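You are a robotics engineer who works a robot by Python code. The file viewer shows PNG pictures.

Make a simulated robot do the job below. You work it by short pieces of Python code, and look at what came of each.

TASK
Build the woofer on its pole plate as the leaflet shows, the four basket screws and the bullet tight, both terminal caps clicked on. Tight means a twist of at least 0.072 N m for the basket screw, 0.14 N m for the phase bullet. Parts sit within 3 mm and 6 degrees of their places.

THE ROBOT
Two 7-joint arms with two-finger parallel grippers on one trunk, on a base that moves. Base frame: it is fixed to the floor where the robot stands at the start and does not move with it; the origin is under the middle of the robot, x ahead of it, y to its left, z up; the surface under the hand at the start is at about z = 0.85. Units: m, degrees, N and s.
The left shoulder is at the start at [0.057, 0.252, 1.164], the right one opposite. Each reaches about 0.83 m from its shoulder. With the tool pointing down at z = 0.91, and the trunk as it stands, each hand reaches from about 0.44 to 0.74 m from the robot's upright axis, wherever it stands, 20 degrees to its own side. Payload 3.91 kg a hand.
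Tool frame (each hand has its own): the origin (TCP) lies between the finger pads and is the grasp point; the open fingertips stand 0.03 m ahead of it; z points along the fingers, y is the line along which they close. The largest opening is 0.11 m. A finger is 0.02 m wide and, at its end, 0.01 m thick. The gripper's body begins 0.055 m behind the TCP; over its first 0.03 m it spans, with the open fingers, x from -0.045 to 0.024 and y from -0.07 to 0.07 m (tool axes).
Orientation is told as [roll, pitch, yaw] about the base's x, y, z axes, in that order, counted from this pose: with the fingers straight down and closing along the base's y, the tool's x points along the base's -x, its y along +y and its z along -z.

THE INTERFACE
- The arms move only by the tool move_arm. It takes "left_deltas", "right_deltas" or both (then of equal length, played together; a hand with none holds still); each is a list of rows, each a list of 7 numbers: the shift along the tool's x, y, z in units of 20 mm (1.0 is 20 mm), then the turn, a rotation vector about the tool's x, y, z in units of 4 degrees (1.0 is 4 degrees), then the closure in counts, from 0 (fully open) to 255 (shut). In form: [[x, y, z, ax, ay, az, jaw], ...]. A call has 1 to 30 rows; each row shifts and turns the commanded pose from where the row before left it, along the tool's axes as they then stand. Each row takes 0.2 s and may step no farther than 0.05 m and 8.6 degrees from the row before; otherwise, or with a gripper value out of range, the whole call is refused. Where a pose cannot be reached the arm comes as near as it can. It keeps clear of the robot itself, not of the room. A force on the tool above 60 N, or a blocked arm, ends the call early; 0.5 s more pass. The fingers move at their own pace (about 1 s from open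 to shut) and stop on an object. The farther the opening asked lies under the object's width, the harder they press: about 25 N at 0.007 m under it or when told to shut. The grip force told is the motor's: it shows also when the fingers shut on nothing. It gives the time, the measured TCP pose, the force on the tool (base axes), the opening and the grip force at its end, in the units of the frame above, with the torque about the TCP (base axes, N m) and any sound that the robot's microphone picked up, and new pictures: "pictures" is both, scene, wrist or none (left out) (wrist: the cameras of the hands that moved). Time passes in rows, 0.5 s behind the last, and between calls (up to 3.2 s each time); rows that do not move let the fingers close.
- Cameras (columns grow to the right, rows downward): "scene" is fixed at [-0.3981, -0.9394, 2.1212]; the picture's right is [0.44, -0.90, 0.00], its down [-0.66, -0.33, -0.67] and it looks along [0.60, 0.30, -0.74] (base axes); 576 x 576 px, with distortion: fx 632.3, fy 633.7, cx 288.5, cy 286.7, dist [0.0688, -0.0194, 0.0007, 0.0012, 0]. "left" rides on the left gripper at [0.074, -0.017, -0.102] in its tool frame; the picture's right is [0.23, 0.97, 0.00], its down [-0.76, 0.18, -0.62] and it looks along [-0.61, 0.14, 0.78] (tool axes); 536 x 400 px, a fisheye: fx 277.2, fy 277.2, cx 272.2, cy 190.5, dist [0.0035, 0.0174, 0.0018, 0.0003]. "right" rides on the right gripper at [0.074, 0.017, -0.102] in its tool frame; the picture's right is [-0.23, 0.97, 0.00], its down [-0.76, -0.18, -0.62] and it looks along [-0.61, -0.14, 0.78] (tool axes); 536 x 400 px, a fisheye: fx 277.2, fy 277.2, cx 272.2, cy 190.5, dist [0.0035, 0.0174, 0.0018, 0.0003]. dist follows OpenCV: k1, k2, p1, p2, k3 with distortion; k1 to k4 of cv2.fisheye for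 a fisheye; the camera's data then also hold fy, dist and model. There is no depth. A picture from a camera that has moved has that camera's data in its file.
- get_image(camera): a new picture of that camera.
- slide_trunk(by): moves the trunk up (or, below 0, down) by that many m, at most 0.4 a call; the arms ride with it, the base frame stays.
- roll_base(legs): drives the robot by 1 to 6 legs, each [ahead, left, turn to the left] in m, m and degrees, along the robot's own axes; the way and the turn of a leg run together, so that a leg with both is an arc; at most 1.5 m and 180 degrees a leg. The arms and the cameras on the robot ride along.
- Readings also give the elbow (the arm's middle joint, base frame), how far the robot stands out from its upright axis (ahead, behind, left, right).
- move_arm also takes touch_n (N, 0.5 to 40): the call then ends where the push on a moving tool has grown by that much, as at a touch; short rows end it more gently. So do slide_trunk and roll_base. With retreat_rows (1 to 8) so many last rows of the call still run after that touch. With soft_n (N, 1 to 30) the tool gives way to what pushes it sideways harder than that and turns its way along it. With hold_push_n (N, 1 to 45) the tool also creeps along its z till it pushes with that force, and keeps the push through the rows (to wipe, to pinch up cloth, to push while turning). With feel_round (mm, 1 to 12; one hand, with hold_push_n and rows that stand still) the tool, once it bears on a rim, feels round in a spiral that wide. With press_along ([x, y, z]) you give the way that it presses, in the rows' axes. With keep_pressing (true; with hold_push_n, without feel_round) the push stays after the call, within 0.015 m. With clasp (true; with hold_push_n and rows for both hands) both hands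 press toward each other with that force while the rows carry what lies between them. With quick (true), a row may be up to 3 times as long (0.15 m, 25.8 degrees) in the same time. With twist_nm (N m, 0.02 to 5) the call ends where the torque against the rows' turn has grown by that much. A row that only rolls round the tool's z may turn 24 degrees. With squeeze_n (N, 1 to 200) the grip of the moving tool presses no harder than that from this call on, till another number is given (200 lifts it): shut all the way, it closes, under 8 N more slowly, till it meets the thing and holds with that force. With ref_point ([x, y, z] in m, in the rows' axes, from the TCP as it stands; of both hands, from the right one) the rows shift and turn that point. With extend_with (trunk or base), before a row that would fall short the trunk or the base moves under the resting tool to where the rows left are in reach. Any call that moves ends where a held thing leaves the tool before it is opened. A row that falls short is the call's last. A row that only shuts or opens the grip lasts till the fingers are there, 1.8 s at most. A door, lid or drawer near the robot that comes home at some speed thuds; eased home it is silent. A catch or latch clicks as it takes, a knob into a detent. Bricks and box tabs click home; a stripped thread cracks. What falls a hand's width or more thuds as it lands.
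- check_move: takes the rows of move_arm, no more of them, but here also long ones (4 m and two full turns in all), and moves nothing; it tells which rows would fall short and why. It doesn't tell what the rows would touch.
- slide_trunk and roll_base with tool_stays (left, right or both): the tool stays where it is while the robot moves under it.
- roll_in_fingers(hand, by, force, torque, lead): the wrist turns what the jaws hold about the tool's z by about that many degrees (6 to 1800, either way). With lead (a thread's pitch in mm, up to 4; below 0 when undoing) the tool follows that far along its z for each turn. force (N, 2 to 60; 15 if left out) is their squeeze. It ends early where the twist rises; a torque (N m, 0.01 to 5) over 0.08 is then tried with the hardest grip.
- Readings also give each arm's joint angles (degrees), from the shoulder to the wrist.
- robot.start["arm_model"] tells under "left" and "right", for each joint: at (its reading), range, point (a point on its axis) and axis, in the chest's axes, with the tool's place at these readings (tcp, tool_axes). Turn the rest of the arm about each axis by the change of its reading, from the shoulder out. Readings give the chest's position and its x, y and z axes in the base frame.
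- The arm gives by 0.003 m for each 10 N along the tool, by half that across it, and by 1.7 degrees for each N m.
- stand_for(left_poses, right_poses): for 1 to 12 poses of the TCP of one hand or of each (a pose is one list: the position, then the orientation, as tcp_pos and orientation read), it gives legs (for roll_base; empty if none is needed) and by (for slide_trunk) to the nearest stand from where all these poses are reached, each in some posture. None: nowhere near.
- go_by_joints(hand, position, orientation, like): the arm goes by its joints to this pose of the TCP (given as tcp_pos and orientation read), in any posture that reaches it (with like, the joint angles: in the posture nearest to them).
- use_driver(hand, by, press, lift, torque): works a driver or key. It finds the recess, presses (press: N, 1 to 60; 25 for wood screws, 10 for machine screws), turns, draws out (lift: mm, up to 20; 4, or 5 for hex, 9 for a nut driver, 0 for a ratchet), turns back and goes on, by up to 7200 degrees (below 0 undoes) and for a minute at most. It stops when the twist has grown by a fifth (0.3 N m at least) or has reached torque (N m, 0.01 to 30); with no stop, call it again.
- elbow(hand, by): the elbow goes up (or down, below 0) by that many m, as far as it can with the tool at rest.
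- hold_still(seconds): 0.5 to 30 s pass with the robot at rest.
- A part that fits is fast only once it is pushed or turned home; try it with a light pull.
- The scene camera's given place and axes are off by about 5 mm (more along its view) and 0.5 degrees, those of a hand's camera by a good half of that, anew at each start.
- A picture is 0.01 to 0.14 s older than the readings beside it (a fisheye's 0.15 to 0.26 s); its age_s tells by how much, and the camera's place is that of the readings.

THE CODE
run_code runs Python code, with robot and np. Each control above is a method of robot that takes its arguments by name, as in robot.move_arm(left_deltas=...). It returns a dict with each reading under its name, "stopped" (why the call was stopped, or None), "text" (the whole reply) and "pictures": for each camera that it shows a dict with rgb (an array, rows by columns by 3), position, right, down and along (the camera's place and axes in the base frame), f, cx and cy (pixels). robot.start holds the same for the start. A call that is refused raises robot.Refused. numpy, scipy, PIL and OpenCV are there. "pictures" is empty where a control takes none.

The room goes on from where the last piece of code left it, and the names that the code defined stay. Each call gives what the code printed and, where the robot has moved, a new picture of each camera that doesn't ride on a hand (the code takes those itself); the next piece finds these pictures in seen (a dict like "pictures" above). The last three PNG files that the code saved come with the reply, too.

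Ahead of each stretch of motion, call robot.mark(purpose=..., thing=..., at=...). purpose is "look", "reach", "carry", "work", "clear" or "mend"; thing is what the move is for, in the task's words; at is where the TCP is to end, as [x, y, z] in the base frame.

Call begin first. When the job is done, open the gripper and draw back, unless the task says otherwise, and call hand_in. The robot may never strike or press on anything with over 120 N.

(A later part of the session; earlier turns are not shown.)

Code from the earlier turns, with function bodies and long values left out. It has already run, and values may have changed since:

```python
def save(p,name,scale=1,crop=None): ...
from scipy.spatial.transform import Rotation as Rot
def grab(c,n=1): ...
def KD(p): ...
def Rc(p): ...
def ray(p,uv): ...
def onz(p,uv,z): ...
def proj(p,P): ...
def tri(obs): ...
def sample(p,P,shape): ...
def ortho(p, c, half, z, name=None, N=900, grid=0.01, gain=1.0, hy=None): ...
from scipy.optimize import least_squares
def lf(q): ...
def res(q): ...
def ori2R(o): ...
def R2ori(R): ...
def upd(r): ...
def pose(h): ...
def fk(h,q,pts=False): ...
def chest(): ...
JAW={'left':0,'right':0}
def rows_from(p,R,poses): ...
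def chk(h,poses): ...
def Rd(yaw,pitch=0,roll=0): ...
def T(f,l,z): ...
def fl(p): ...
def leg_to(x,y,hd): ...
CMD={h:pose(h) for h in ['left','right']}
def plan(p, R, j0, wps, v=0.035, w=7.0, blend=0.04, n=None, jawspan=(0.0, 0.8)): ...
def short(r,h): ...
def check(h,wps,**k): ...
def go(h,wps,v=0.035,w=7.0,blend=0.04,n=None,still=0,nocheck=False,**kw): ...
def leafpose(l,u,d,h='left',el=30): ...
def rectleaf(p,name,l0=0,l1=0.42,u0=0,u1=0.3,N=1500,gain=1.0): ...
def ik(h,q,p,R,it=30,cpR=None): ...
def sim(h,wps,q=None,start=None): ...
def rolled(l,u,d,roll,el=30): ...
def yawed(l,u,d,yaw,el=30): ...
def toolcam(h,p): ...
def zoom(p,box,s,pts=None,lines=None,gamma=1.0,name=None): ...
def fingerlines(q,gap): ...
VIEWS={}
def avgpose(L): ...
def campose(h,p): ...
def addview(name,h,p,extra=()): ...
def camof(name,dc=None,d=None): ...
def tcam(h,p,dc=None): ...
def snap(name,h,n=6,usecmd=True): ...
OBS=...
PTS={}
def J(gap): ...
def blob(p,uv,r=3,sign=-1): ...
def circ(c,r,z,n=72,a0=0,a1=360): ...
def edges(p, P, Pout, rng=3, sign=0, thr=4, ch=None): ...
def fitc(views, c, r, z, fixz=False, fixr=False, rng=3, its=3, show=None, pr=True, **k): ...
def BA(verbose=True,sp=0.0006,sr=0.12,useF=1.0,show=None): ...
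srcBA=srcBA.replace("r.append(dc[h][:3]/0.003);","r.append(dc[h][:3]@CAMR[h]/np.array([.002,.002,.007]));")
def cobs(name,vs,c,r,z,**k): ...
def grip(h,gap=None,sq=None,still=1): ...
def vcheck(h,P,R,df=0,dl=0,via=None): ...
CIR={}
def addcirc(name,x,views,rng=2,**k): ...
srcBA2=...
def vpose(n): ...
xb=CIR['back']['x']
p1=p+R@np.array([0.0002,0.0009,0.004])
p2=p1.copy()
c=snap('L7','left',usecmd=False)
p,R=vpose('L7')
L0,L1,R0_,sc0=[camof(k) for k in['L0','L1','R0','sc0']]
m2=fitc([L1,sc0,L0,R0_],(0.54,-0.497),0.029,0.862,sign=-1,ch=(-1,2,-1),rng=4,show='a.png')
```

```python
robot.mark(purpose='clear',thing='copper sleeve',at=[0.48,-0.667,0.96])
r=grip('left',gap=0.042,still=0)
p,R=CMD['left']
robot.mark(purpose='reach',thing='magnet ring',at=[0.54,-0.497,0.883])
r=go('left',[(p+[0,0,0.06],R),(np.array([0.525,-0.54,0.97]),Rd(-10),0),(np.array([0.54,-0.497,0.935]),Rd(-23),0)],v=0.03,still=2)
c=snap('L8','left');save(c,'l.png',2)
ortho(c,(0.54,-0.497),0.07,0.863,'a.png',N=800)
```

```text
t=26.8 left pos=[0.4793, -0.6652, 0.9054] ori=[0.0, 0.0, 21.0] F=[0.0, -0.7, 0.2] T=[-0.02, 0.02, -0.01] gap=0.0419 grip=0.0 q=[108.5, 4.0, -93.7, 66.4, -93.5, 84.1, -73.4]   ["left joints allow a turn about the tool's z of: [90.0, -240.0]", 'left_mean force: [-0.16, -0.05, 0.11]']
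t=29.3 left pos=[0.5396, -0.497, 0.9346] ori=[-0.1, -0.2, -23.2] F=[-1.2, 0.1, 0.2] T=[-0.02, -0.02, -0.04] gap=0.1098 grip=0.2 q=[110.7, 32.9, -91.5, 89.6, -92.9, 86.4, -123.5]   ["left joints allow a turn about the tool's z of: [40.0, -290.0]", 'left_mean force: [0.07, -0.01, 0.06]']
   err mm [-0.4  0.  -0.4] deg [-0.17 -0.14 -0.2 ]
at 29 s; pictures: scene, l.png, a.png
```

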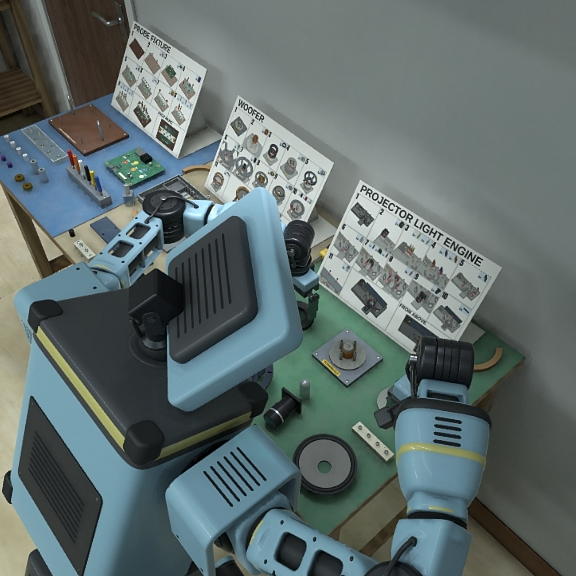

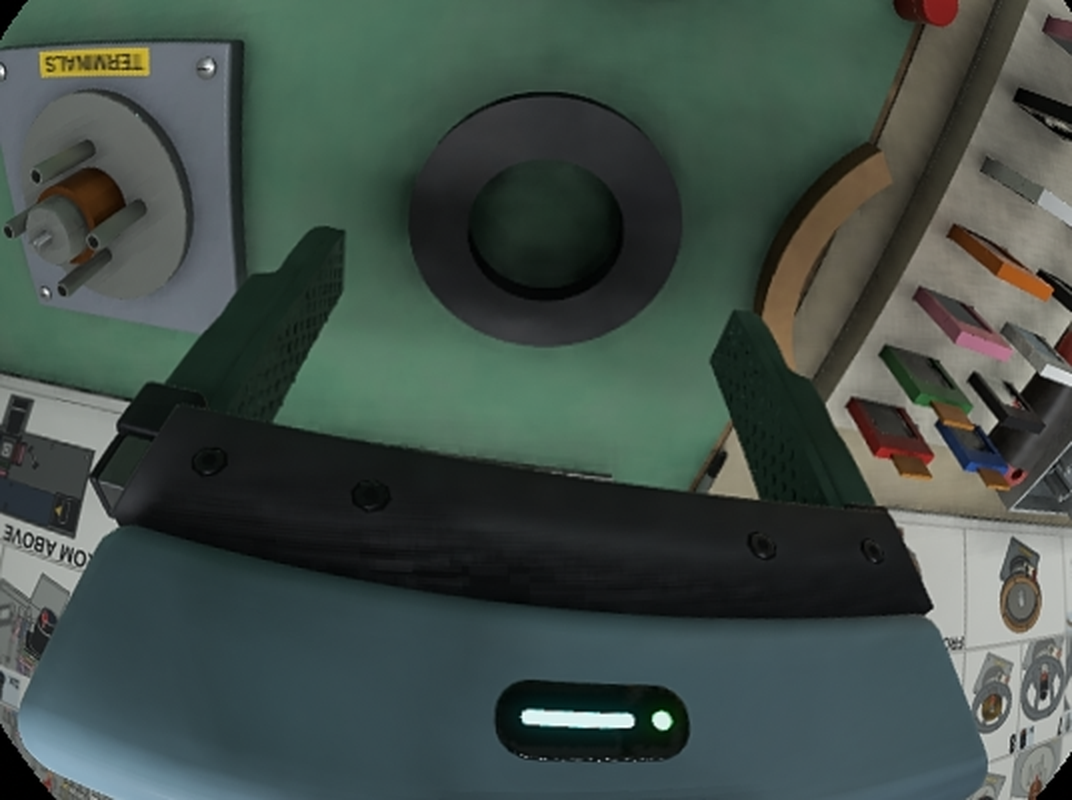

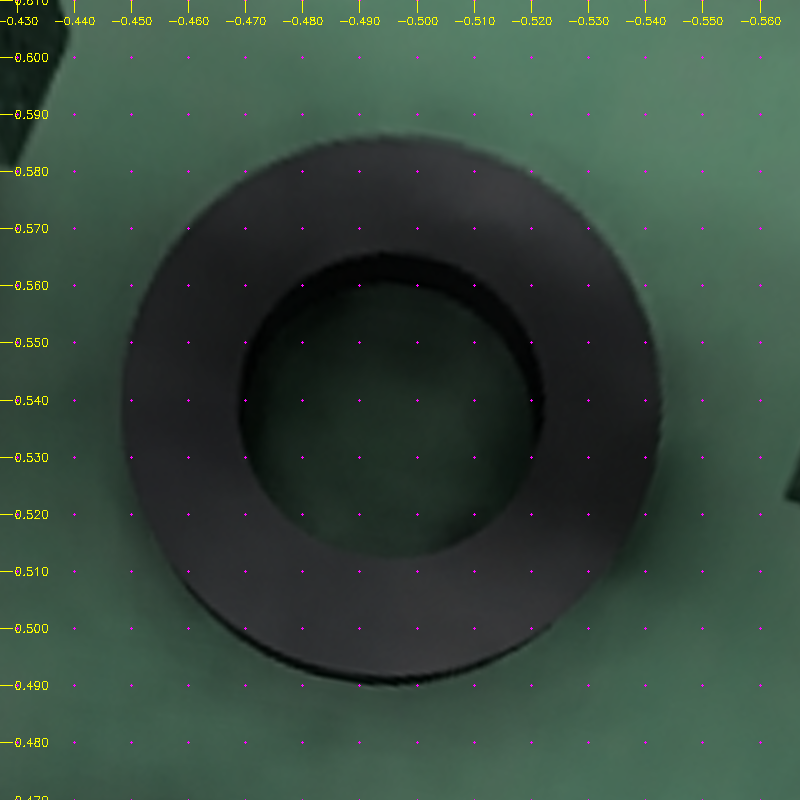

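```python
L8=camof('L8')
zoom(L8,(0,15,130,170),8,name='a.png',gamma=1.4,pts=proj(L8,[PTS[k] for k in['pF','pR','pL','bFL','bBR']]))
mo=fitc([(L8,-120,80)],(0.539,-0.4955),0.0475,0.862,fixz=True,sign=1,ch=(-1,2,-1))
mi=fitc([(L8,-80,80)],mo,0.027,0.862,fixz=True,sign=1,thr=2)
mi=fitc([(L8,-80,80)],mo,0.027,0.85,fixr=True,sign=-1,thr=2)
```

```text
circle c=(0.5393,-0.4955) r=0.0477 z=0.8620 n=[50] medres=0.10
circle c=(0.5393,-0.4955) r=0.0271 z=0.8620 n=[40] medres=0.09
circle c=(0.5398,-0.4957) r=0.0270 z=0.8510 n=[36] medres=0.11
at 29 s; pictures: a.png
```

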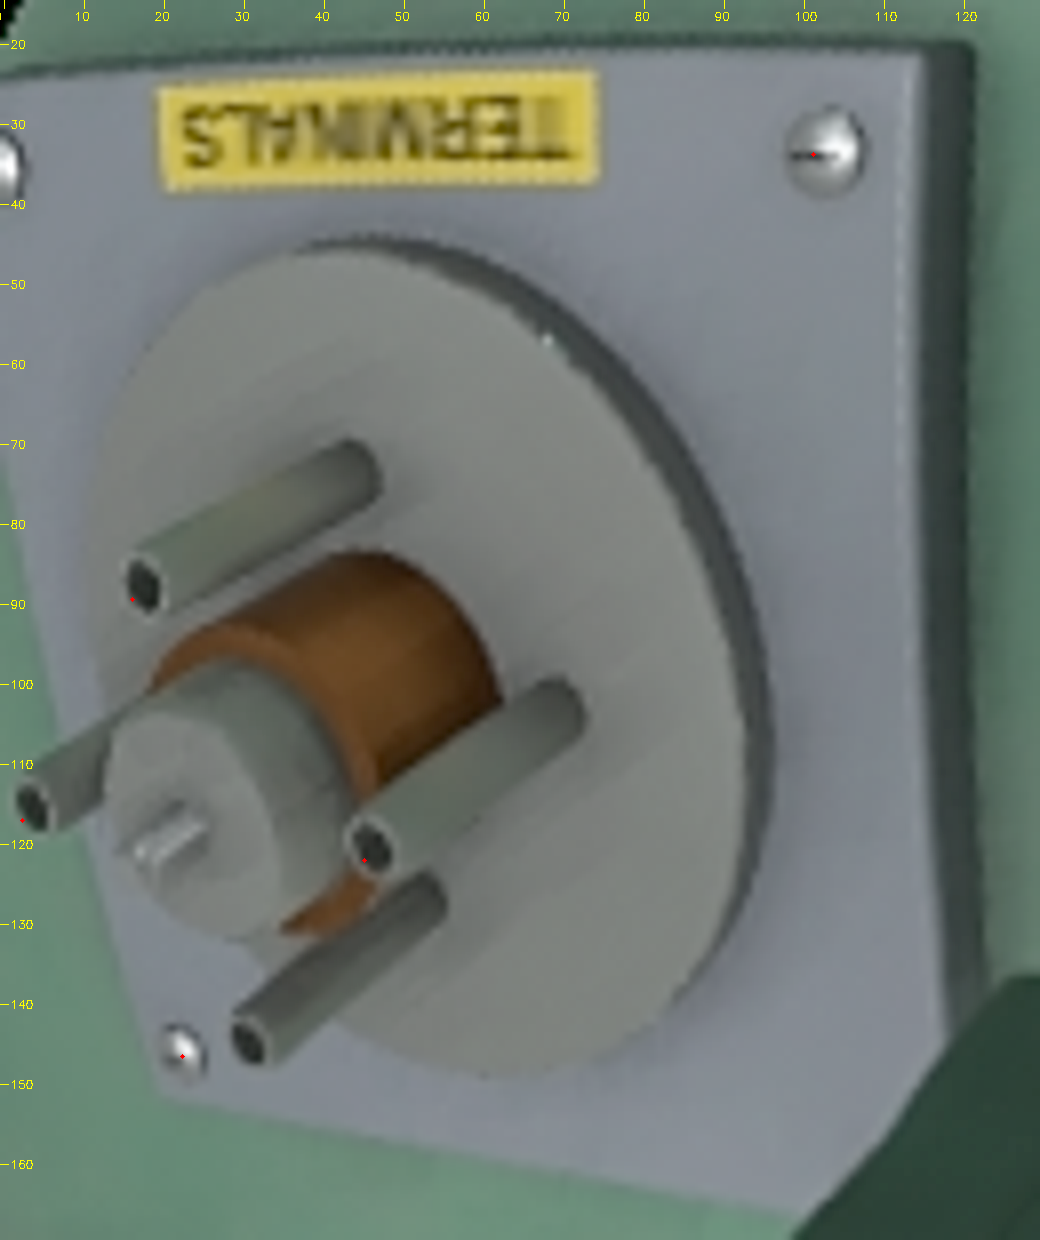

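```python
OBS['pF']['L8']=(17.5,87.6);OBS['pR']['L8']=(3.5,115.5);OBS['pL']['L8']=(45.8,120.3);OBS['pB']={'L8':(30.5,144.7),'sc0':(354.8,341.0)}
OBS['bFL']['L8']=(102.5,33.6);OBS['bBR']['L8']=(22.4,146.2)
addcirc('back',CIR['back']['x'],[('L8',0,190)],sign=-1,rng=2)
BA(show=['p','b'])
L8=camof('L8')
mo=fitc([(L8,-120,80)],(0.539,-0.4955),0.0475,0.862,fixz=True,sign=1,ch=(-1,2,-1))
g=np.array([mo[0],mo[1],0.8825])
r=go('left',[(g,Rd(-23))],v=0.015,touch_n=6)
```

```text
back [ 0.4808 -0.6664  0.0447  0.8654]
left [ 0.82  0.19 -1.69] [-0.35  0.17  0.12] +- [0.47 0.24 1.56] [0.07 0.11 0.08]
right [-5.44  0.63  6.08] [ 0.08 -0.21 -0.03] +- [0.43 0.23 1.55] [0.06 0.1  0.08]
scene [-7.92 -4.62  1.03] [-0.07 -0.02 -0.04] +- [4.42 3.73 4.88] [0.14 0.21 0.09]
gb [ 0.0236  0.0459 -0.0641  0.0236  0.0252 -0.0641 -0.0431  0.0002  0.0024] cost 64.9
{'L1': 0.23, 'sc0': 0.14, 'R0': 0.13, 'L5': 0.19, 'R2': 0.11, 'R1': 0.11, 'L8': 0.19, 'L6': 0.36, 'L7': 0.12, 'L2': 0.11, 'L0': 0.21, 'L3': 0.07, 'backL5': 0.16, 'backL6': 0.15, 'backL1': 0.22, 'backL7': 0.24, 'backL8': 0.29, 'leftbolt': 0.1, 'leftfc': 0.35, 'rightbolt': 0.14, 'rightfc': 0.3}
bFR [ 0.4108 -0.6945  0.8589] [0.6 0.5 1.8]
bFL [ 0.4516 -0.5968  0.8597] [0.5 0.4 1.7]
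bBR [ 0.509  -0.7361  0.8591] [0.6 0.5 1.8]
bBL [ 0.5503 -0.6375  0.8584] [1.  0.5 2. ]
pF [ 0.4595 -0.6577  0.8951] [0.5 0.4 1.7]
pR [ 0.4718 -0.6875  0.8956] [0.5 0.4 1.7]
pL [ 0.4896 -0.6452  0.8954] [0.5 0.4 1.7]
pB [ 0.5019 -0.6755  0.8951] [0.6 0.8 1.8]
circle c=(0.5395,-0.4958) r=0.0477 z=0.8620 n=[50] medres=0.11
t=31.9 left pos=[0.5395, -0.4969, 0.8823] ori=[0.0, -0.1, -23.1] F=[-0.7, -0.1, -0.2] T=[-0.01, 0.0, -0.01] gap=0.1098 grip=0.0 q=[105.9, 32.1, -93.5, 87.8, -96.8, 81.7, -123.9]   ["left joints allow a turn about the tool's z of: [40.0, -300.0]"]
   err mm [-0.  -1.1 -0.2] deg [-0.04 -0.09 -0.1 ]
at 32 s; pictures: scene
```

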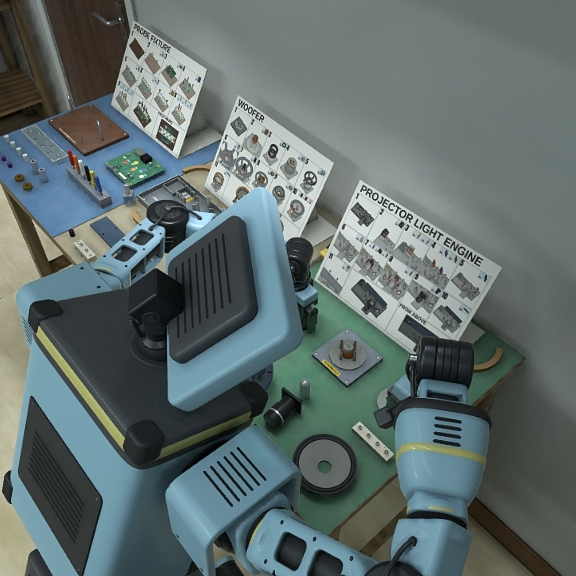

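```python
POLE=np.array([0.4807,-0.6665,0.8655]);PYAW=-22.8
r=grip('left',sq=30)
c=snap('L9','left');q=tcam('left',c)
mo=fitc([(q,120,240)],(0,0),0.0477,0.0205,fixr=True,fixz=True,sign=1,ch=(-1,2,-1),show='b.png')
robot.mark(purpose='carry',thing='magnet ring',at=[POLE[0],POLE[1],0.898])
tg=np.array([POLE[0],POLE[1],0.945])
r=go('left',[(g+[0,0,0.075],Rd(-23)),(tg+[0,0,0.012],Rd(-23)),(tg,Rd(-23))],v=0.025,blend=0.03,still=2)
c=snap('L10','left');save(c,'l.png',2)
zoom(c,(180,40,370,220),6,name='a.png',gamma=1.5)
```

```text
t=32.9 left pos=[0.5395, -0.4968, 0.8823] ori=[0.0, -0.1, -23.1] F=[-0.5, -0.2, 0.7] T=[0.03, -0.1, 0.07] gap=0.0955 grip=24.9 q=[105.9, 32.1, -93.5, 87.8, -96.8, 81.8, -123.9]   ["left joints allow a turn about the tool's z of: [40.0, -300.0]", 'left_mean force: [-0.06, 0.04, 0.36]']
circle c=(-0.0006,-0.0001) r=0.0477 z=0.0205 n=[30] medres=0.10
t=36.0 left pos=[0.48, -0.6658, 0.9448] ori=[0.0, -0.1, -23.1] F=[0.0, 0.1, -2.8] T=[0.03, -0.02, 0.0] gap=0.0955 grip=24.4 q=[111.6, 4.5, -90.9, 67.4, -92.1, 87.9, -117.1]   ["left joints allow a turn about the tool's z of: [50.0, -290.0]", 'left_mean force: [-0.04, 0.07, -3.12]']
   err mm [-0.7  0.7 -0.2] deg [-0.04 -0.09 -0.1 ]
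at 36 s; pictures: scene, b.png, l.png, a.png
```

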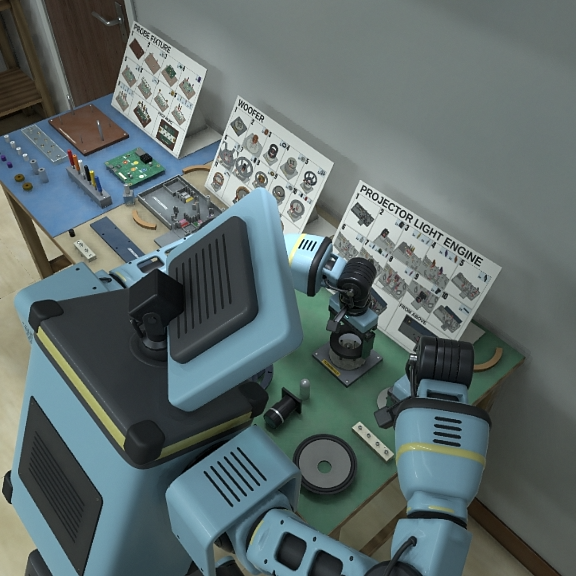

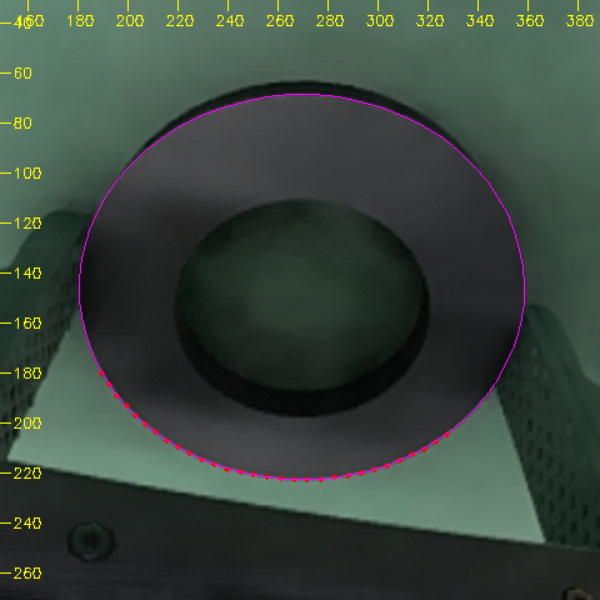

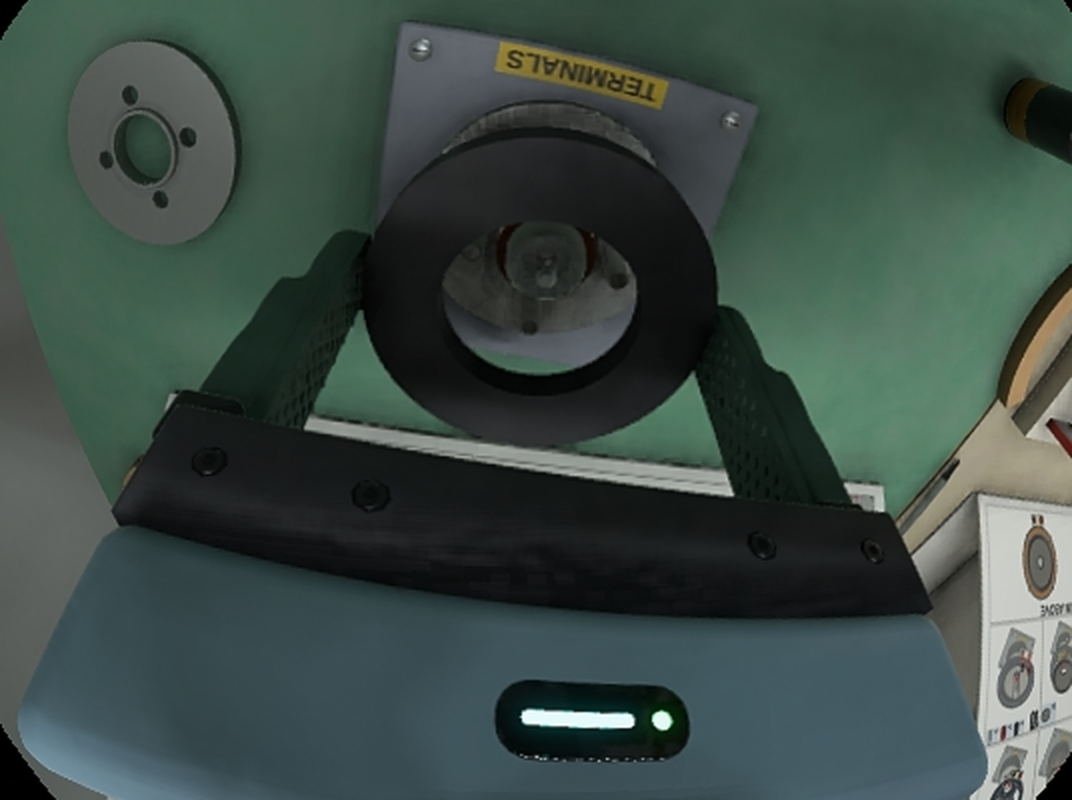

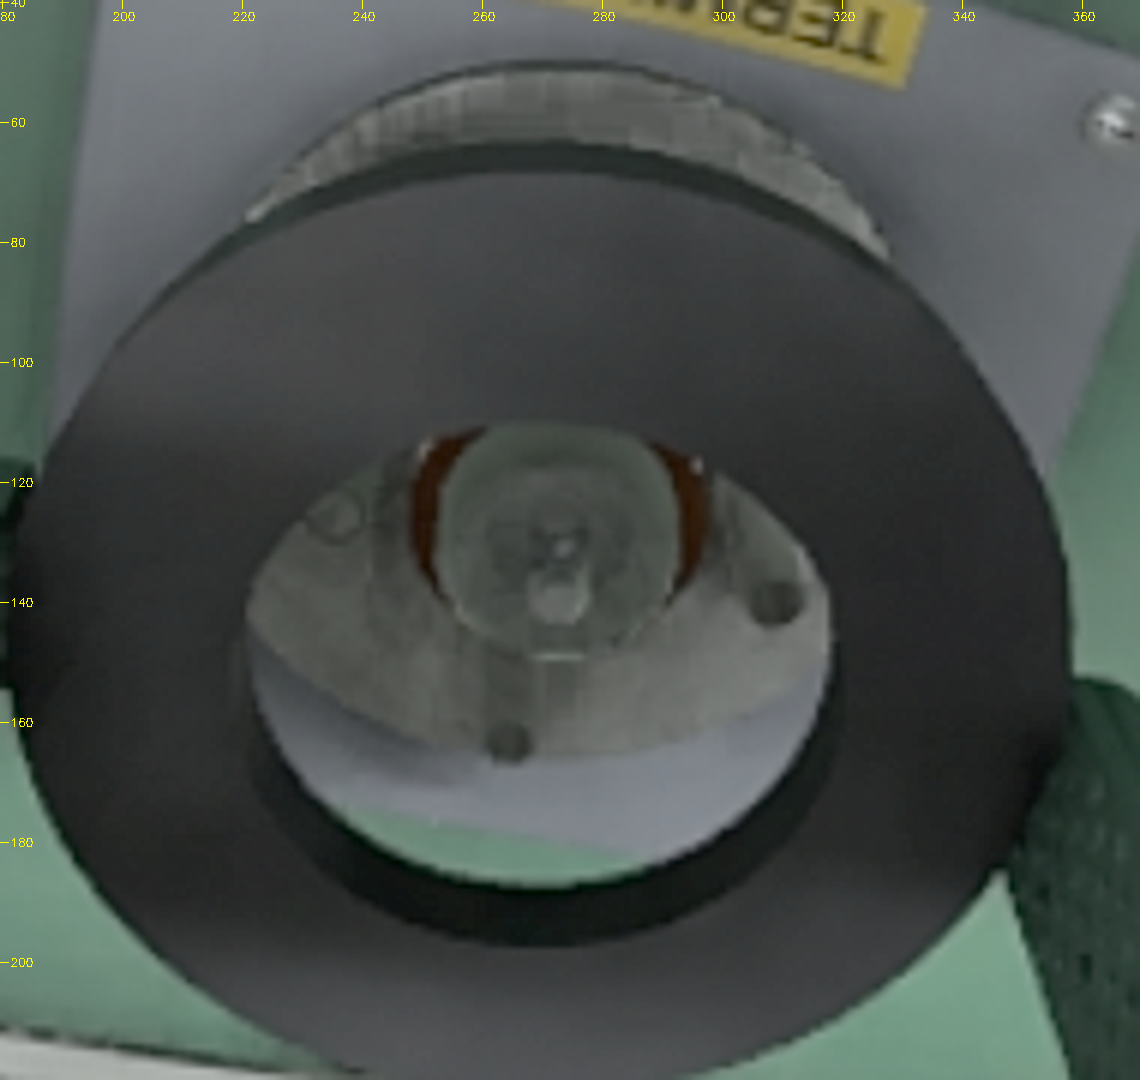

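```python
def fixview(name,obs,sp=0.001,sr=0.12,sig=0.3,circs=()):
    P=np.array([PTS[k] if isinstance(k,str) else k for k in obs]) if isinstance(obs,dict) else np.array([o[0] for o in obs])
    U=np.array(list(obs.values())) if isinstance(obs,dict) else np.array([o[1] for o in obs])
    def f(d):
        c=camof(name,d=d);r=[d[:3]/sp,np.degrees(d[3:])/sr]
        if len(U): r.append((proj(c,P)-U).ravel()/sig)
        for y,e in circs:
            Q=np.atleast_2d(onz(c,e,y[3]));r.append((np.hypot(Q[:,0]-y[0],Q[:,1]-y[1])-y[2])/np.linalg.norm(Q-c['position'],axis=1)*c['f']/0.5)
        return np.concatenate(r)
    o=least_squares(f,np.zeros(6),loss='soft_l1',f_scale=2,x_scale=0.001);VIEWS[name]['d']=o.x
    c=camof(name);p,R=vpose(name)
    print(name,'pose',p,np.round(R2ori(R),2),'cmd',VIEWS[name]['cmd'][0],'res',np.round(proj(c,P)-U,1).tolist() if len(U) else '')
    return p,R
o={'pR':(235.3,125.6),'pL':(308.7,140.2),'pB':(264.3,163.5),'bFL':(365.2,59.8),'bFR':(210.2,23.9)}
L10=camof('L10')
th={k:blob(L10,uv,5) for k,uv in {'tF':(64.8,47),'tL':(93.8,68.3),'tB':(80,99.5),'tR':(52.8,79.5)}.items()};print(th)
for k,uv in {**o,**th}.items(): OBS[k]['L10']=uv
BA(show=['p','t'])
p,R=vpose('L10');POLE[:2]=np.mean([PTS[k][:2] for k in['pF','pR','pL','pB']],0);print(p,POLE,(np.r_[POLE[:2],0.895]-p)@R)
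q=tcam('left',L10)
mo=fitc([(q,120,240)],(0,0),0.048,0.021,fixr=True,fixz=True,sign=1,ch=(-1,2,-1))
mi=fitc([(q,-50,50),(q,120,240)],(0,0),0.0272,0.021,fixz=True,sign=-1,thr=2,rng=2)
mi=fitc([(q,110,250)],(0,0),0.0272,0.033,fixz=True,sign=-1,thr=2,rng=2)
```

```text
{'tF': (np.float64(64.35), np.float64(47.27)), 'tL': (np.float64(93.3), np.float64(68.36)), 'tB': (np.float64(79.71), np.float64(99.32)), 'tR': (np.float64(52.62), np.float64(79.49))}
back [ 0.4809 -0.6661  0.0446  0.8657]
left [ 0.75  0.29 -1.5 ] [-0.32  0.14  0.13] +- [0.46 0.23 1.56] [0.07 0.1  0.08]
right [-5.49  0.5   6.22] [ 0.05 -0.24 -0.06] +- [0.42 0.22 1.54] [0.06 0.09 0.07]
scene [-7.87 -3.9   0.56] [-0.08 -0.04 -0.04] +- [4.4  3.67 4.85] [0.13 0.21 0.09]
gb [ 0.0237  0.0457 -0.0641  0.0237  0.0251 -0.0641 -0.0449  0.0001  0.0022] cost 71.3
{'L1': 0.23, 'sc0': 0.14, 'R0': 0.15, 'L5': 0.2, 'R2': 0.11, 'L10': 0.11, 'R1': 0.11, 'L8': 0.25, 'L6': 0.36, 'L7': 0.15, 'L2': 0.11, 'L0': 0.21, 'L3': 0.07, 'backL5': 0.16, 'backL6': 0.15, 'backL1': 0.23, 'backL7': 0.24, 'backL8': 0.28, 'leftbolt': 0.11, 'leftfc': 0.35, 'rightbolt': 0.15, 'rightfc': 0.32}
pF [ 0.4596 -0.6573  0.8954] [0.5 0.4 1.7]
pR [ 0.4718 -0.6872  0.8959] [0.5 0.4 1.7]
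pL [ 0.4897 -0.6448  0.8957] [0.5 0.4 1.7]
tF [ 0.3879 -0.815   0.854 ] [0.6 0.6 1.8]
tL [ 0.414  -0.7956  0.8537] [0.6 0.6 1.8]
tB [ 0.4337 -0.8217  0.8534] [0.7 0.6 1.8]
tR [ 0.4078 -0.8412  0.8535] [0.7 0.7 1.8]
pB [ 0.5021 -0.6752  0.8954] [0.5 0.4 1.7]
[ 0.4807 -0.6676  0.9443] [ 0.4808 -0.6662  0.8655] [0.0005 0.0015 0.0493]
circle c=(-0.0007,0.0001) r=0.0480 z=0.0210 n=[25] medres=0.08
circle c=(-0.0012,0.0000) r=0.0274 z=0.0210 n=[19] medres=0.06
circle c=(-0.0115,-0.0136) r=0.0109 z=0.0330 n=[12] medres=0.14
at 36 s; pictures: none, as the robot has not moved
```

```python
def tshift(h,d): p,R=CMD[h];return p+R@np.array(d,float),R
p1,R=tshift('left',[0.0012,0.0014,0.013]);p2=p1.copy();p2[2]=0.894
r=go('left',[(p1,R),(p2,R)],v=0.004,blend=0.002,touch_n=6)
c=snap('L11','left',usecmd=False)
zoom(c,(160,40,380,230),5,name='a.png',gamma=1.5)
```

```text
t=39.4 left pos=[0.4801, -0.6657, 0.9005] ori=[0.0, -0.1, -23.1] F=[0.4, 0.4, -2.5] T=[0.02, -0.02, 0.03] gap=0.0955 grip=24.8 q=[107.8, 4.3, -93.0, 66.6, -94.6, 84.2, -117.4] | STOP: stopped in row 14 (left hand): the force on the tool changed by as much as was asked; the commanded pose now lies on the row's line, as far along as the tool got ["left joints allow a turn about the tool's z of: [50.0, -290.0]", "stopped in row 14 (left hand): the force on the tool changed by as much as was asked; the commanded pose now lies on the row's line, as far along as the tool got"]
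   err mm [-0.  -1.   6.5] deg [-0.04 -0.09 -0.1 ]
at 39 s; pictures: scene, a.png
```

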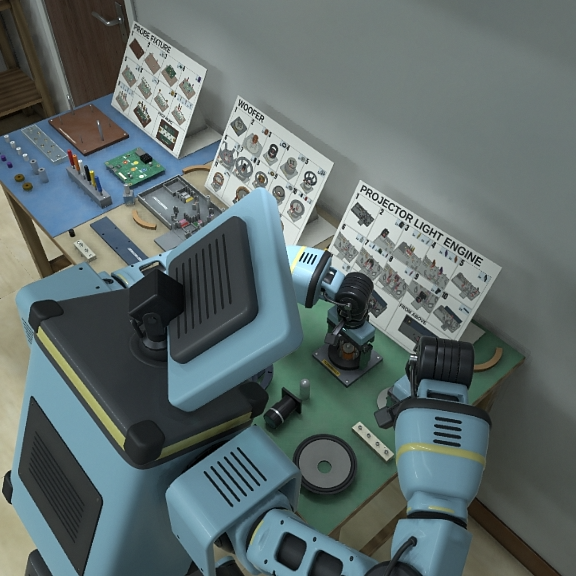

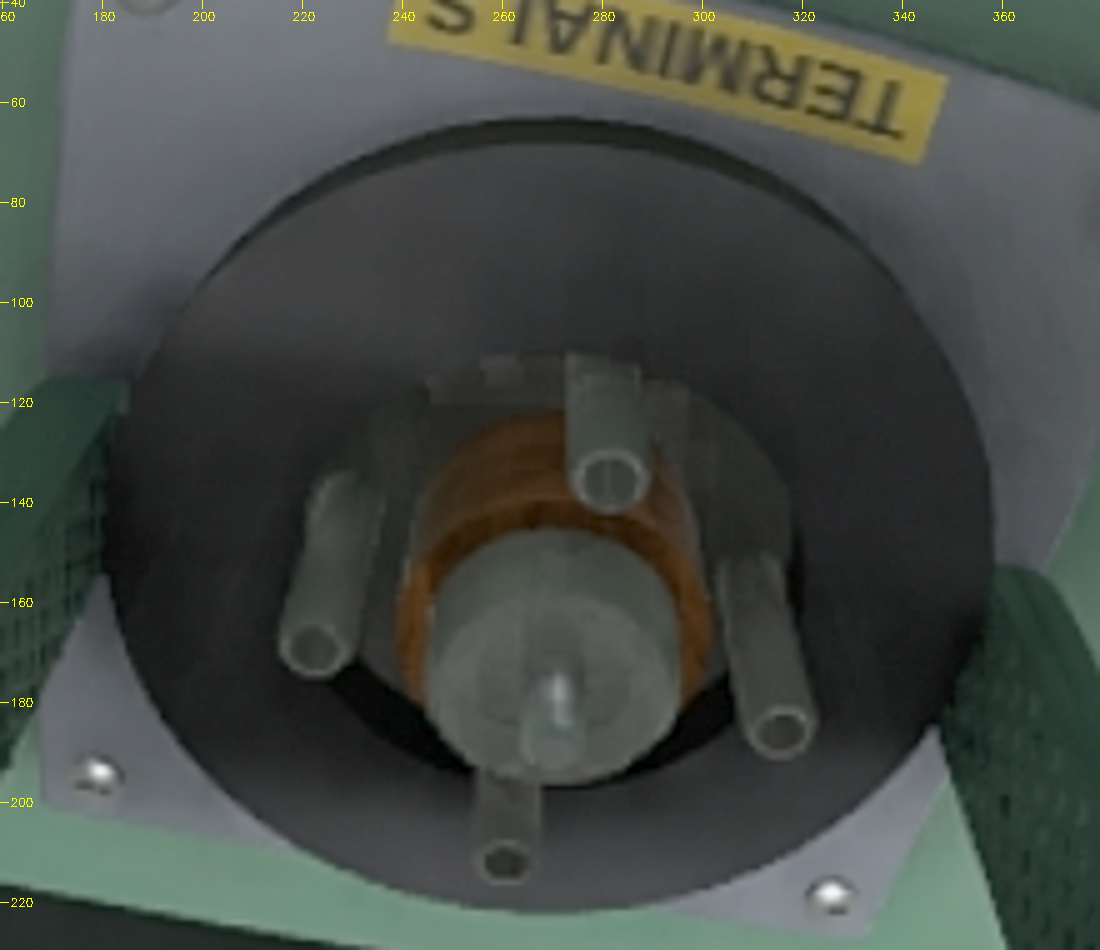

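```python
def go(h,wps,v=0.035,w=7.0,blend=0.04,n=None,still=0,nocheck=False,**kw):
    p,R=CMD[h];ps=plan(p,R,JAW[h],wps,v=v,w=w,blend=blend,n=n)
    ps+= [ps[-1]]*still
    rows=rows_from(p,R,ps)
    assert len(rows)<=30,len(rows)
    if not nocheck:
        t=robot.check_move(**{h+'_deltas':rows})['text']
        if 'every row is in reach' not in t: raise Exception(t)
    r=upd(robot.move_arm(**{h+'_deltas':rows},**kw));JAW[h]=ps[-1][2]
    CMD[h]=(ps[-1][0],ps[-1][1])
    short(r,h);m,MR=pose(h)
    print('   err mm',np.round((m-ps[-1][0])*1000,1),'deg',np.round(np.degrees(Rot.from_matrix(MR@ps[-1][1].T).as_rotvec()),2))
    if r['stopped']:
        Q=[(p,R,0)]+ps;best=None
        for a,b in zip(Q[:-1],Q[1:]):
            d=b[0]-a[0];t=np.clip((m-a[0])@d/max(d@d,1e-12),0,1);e=np.linalg.norm(a[0]+t*d-m)
            if best is None or e<best[0]: best=(e,a[0]+t*d,b[1])
        CMD[h]=(best[1],best[2]) if best[0]<0.0025 and Rot.from_matrix(MR@best[2].T).magnitude()<0.01 else (m,MR)
    elif any(k in kw for k in('hold_push_n','soft_n')): CMD[h]=pose(h)
    return r
def short(r,h):
    s='t=%.1f %s pos=%s ori=%s F=%s T=%s gap=%.4f grip=%.1f q=%s'%(r['t'],h,r[h+'_tcp_pos'],r[h+'_orientation'],r[h+'_force'],r[h+'_ft_torque'],r[h+'_finger_gap'],r[h+'_grip_force'],r[h+'_joint angles'])
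    known=('t:','left_','right_','trunk travel','robot x','stands out','chest ','left joints allow','right joints allow')
    ex=[l for l in r['text'].split('\n') if not l.startswith(known)]
    ex+=[l for l in r['text'].split('\n') if 'mean' in l and l.startswith(h)]
    print(s,ex if ex else '',('STOP '+str(r['stopped'])) if r['stopped'] and r['stopped'] not in ex else '')
p,R=fixview('L11',{'pF':(281.3,135.7),'pR':(222.2,169.2),'pL':(315.1,185.4),'pB':(260.3,211.8),'bBR':(179.2,194.7),'bBL':(325.5,218.7)})
CMD['left']=(p,CMD['left'][1])
r=go('left',[tshift('left',[0,0,0.0015])],n=1)
robot.mark(purpose='clear',thing='magnet ring',at=[0.48,-0.667,0.96])
r=grip('left',gap=0.11,still=0)
ortho(camof('L0'),(0.44,-0.2),0.14,0.855,'a.png',N=1000,grid=0.02,hy=0.2)
```

```text
L11 pose [ 0.4793 -0.666   0.8998] [ -0.08   0.12 -23.19] cmd [ 0.4801 -0.6657  0.9005] res [[-0.4, -0.1], [0.4, 0.1], [0.3, 0.4], [-0.1, -0.0], [-0.2, -0.2], [-0.1, -0.5]]
t=39.7 left pos=[0.4801, -0.6657, 0.9005] ori=[0.0, -0.1, -23.1] F=[-1.0, 1.9, 0.2] T=[-0.08, 0.0, -0.03] gap=0.0955 grip=25.3 q=[107.8, 4.3, -93.0, 66.6, -94.6, 84.2, -117.4]  
   err mm [0.8 0.3 2.2] deg [ 0.  0. -0.]
t=40.3 left pos=[0.4792, -0.6646, 0.8993] ori=[0.0, -0.1, -23.1] F=[-0.8, -0.4, 0.3] T=[-0.01, 0.01, 0.0] gap=0.1100 grip=0.0 q=[107.7, 4.2, -93.0, 66.5, -94.7, 84.1, -117.5] ['left_mean force: [0.09, 0.1, -0.29]']
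at 40 s; pictures: scene, a.png
```

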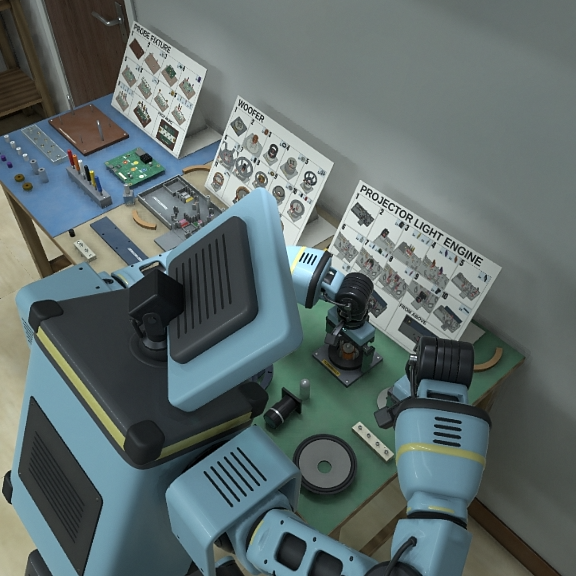

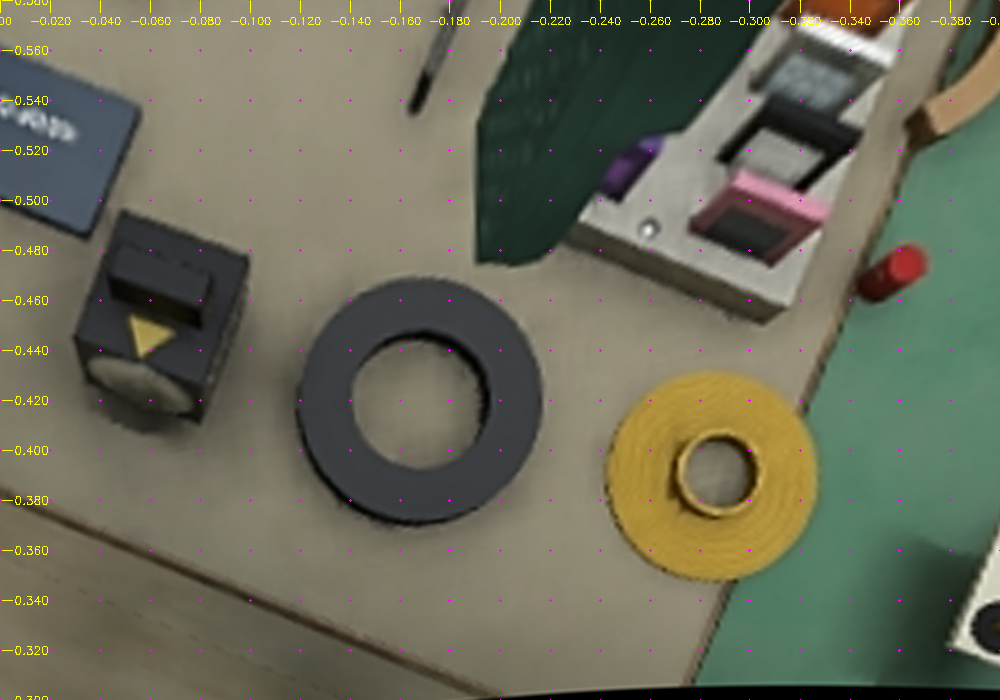

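```python
p,R=CMD['left']
robot.mark(purpose='reach',thing='magnet ring',at=[0.418,-0.168,0.883])
r=go('left',[(p+[0,0,0.085],R),(np.array([0.43,-0.25,0.99]),Rd(15),0),(np.array([0.418,-0.168,0.95]),Rd(20),0)],v=0.042,still=2)
c=snap('L12','left');save(c,'l.png',2)
mo=fitc([(c,-80,120)],(0.418,-0.168),0.048,0.862,fixz=True,sign=1,rng=5,show='a.png')
```

```text
t=44.0 left pos=[0.4165, -0.1666, 0.9518] ori=[-0.4, 0.4, 20.1] F=[-0.2, -0.5, -0.2] T=[-0.01, -0.01, 0.01] gap=0.1100 grip=0.1 q=[106.0, 97.7, -87.1, 134.8, -92.5, 85.3, -99.8] ['left_mean force: [0.32, 0.21, -0.24]'] 
   err mm [-1.5  1.4  1.8] deg [-0.51  0.24  0.1 ]
circle c=(0.4187,-0.1666) r=0.0477 z=0.8620 n=[50] medres=0.07
at 44 s; pictures: scene, l.png, a.png
```

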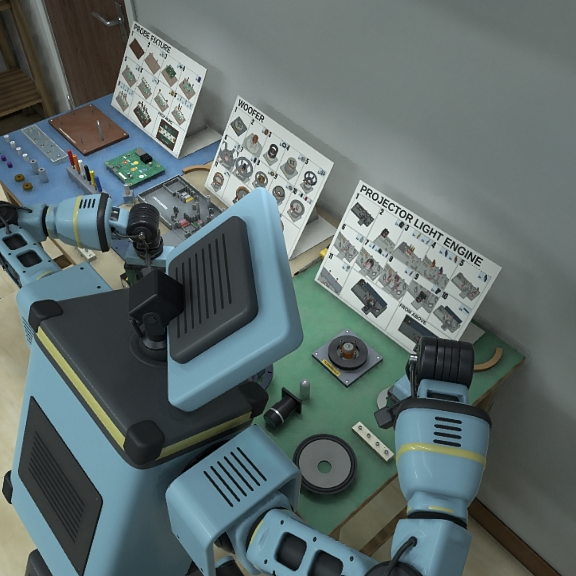

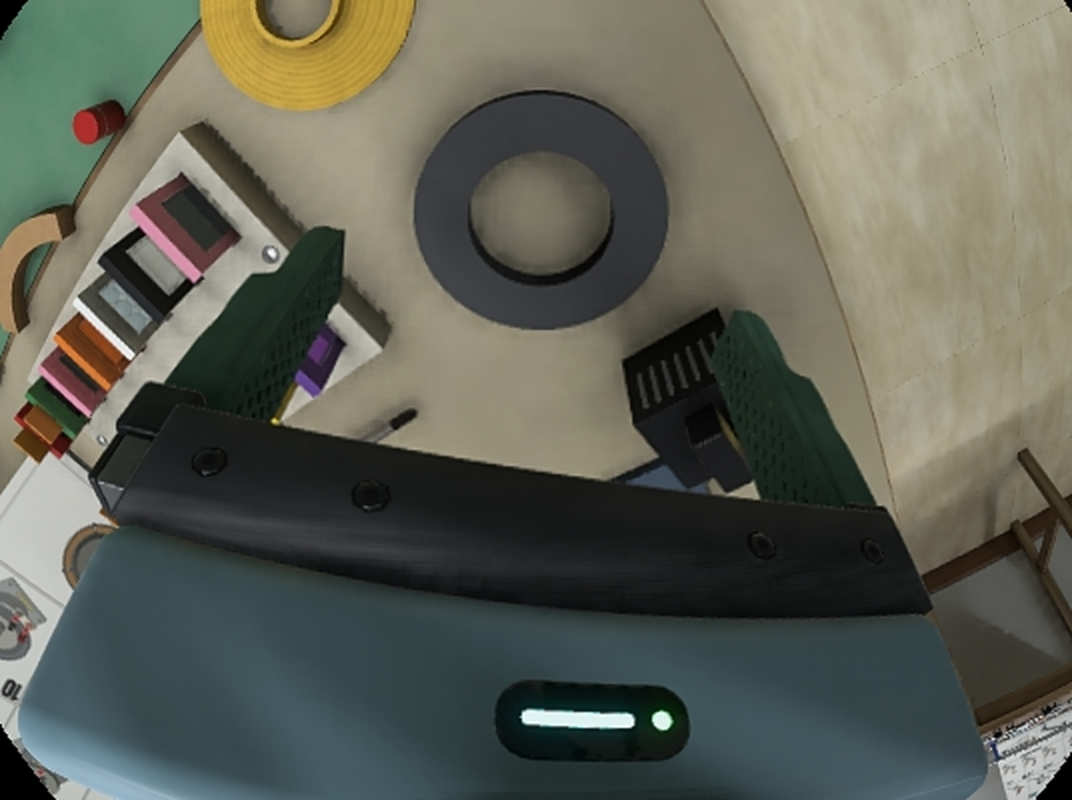

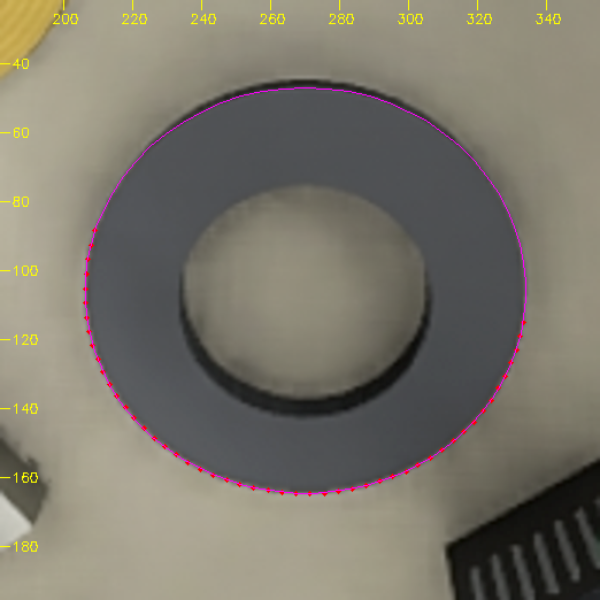

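```python
g=np.array([mo[0],mo[1],0.8825])+np.array([0.0005,-0.0005,0])
r=go('left',[(g,Rd(20))],v=0.02)
r=grip('left',sq=30)
c=snap('L13','left');q=tcam('left',c)
mo=fitc([(q,120,240)],(0,0),0.048,0.021,fixr=True,fixz=True,sign=1,rng=4)
robot.mark(purpose='carry',thing='magnet ring',at=[POLE[0],POLE[1],0.910])
tg=np.array([POLE[0],POLE[1],0.945])
r=go('left',[(g+[0,0,0.10],Rd(20)),(tg+[0,0.04,0.035],Rd(5)),(tg,Rd(5))],v=0.038,blend=0.05,still=2)
c=snap('L14','left');save(c,'l.png',2)
zoom(c,(180,40,370,220),6,name='a.png',gamma=1.7,pts=proj(c,[PTS[k] for k in['pF','pR','pL','pB']]))
```

```text
t=45.4 left pos=[0.4181, -0.1669, 0.8828] ori=[-0.3, 0.3, 20.1] F=[0.5, 0.1, -0.3] T=[0.01, -0.03, 0.01] gap=0.1100 grip=0.1 q=[97.9, 95.0, -93.5, 132.0, -102.1, 74.3, -98.4]  
   err mm [-1.1  0.2  0.3] deg [-0.38  0.18  0.1 ]
t=46.2 left pos=[0.4181, -0.1667, 0.8825] ori=[-0.3, 0.3, 20.0] F=[-0.6, 0.4, 0.0] T=[0.13, -0.02, 0.03] gap=0.0955 grip=25.0 q=[97.9, 95.0, -93.5, 132.0, -102.1, 74.3, -98.5] ['left_mean force: [0.11, -0.47, 0.16]'] 
circle c=(0.0007,0.0001) r=0.0480 z=0.0210 n=[30] medres=0.08
t=50.3 left pos=[0.4816, -0.6645, 0.9458] ori=[-0.2, 0.1, 5.0] F=[0.6, 0.8, -2.9] T=[0.02, -0.03, -0.03] gap=0.0955 grip=24.9 q=[111.7, 4.9, -90.1, 68.0, -92.4, 88.4, -88.9] ['left_mean force: [0.22, -0.33, -2.48]'] 
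   err mm [0.8 1.7 0.8] deg [-0.21  0.08  0.  ]
at 50 s; pictures: scene, l.png, a.png
```

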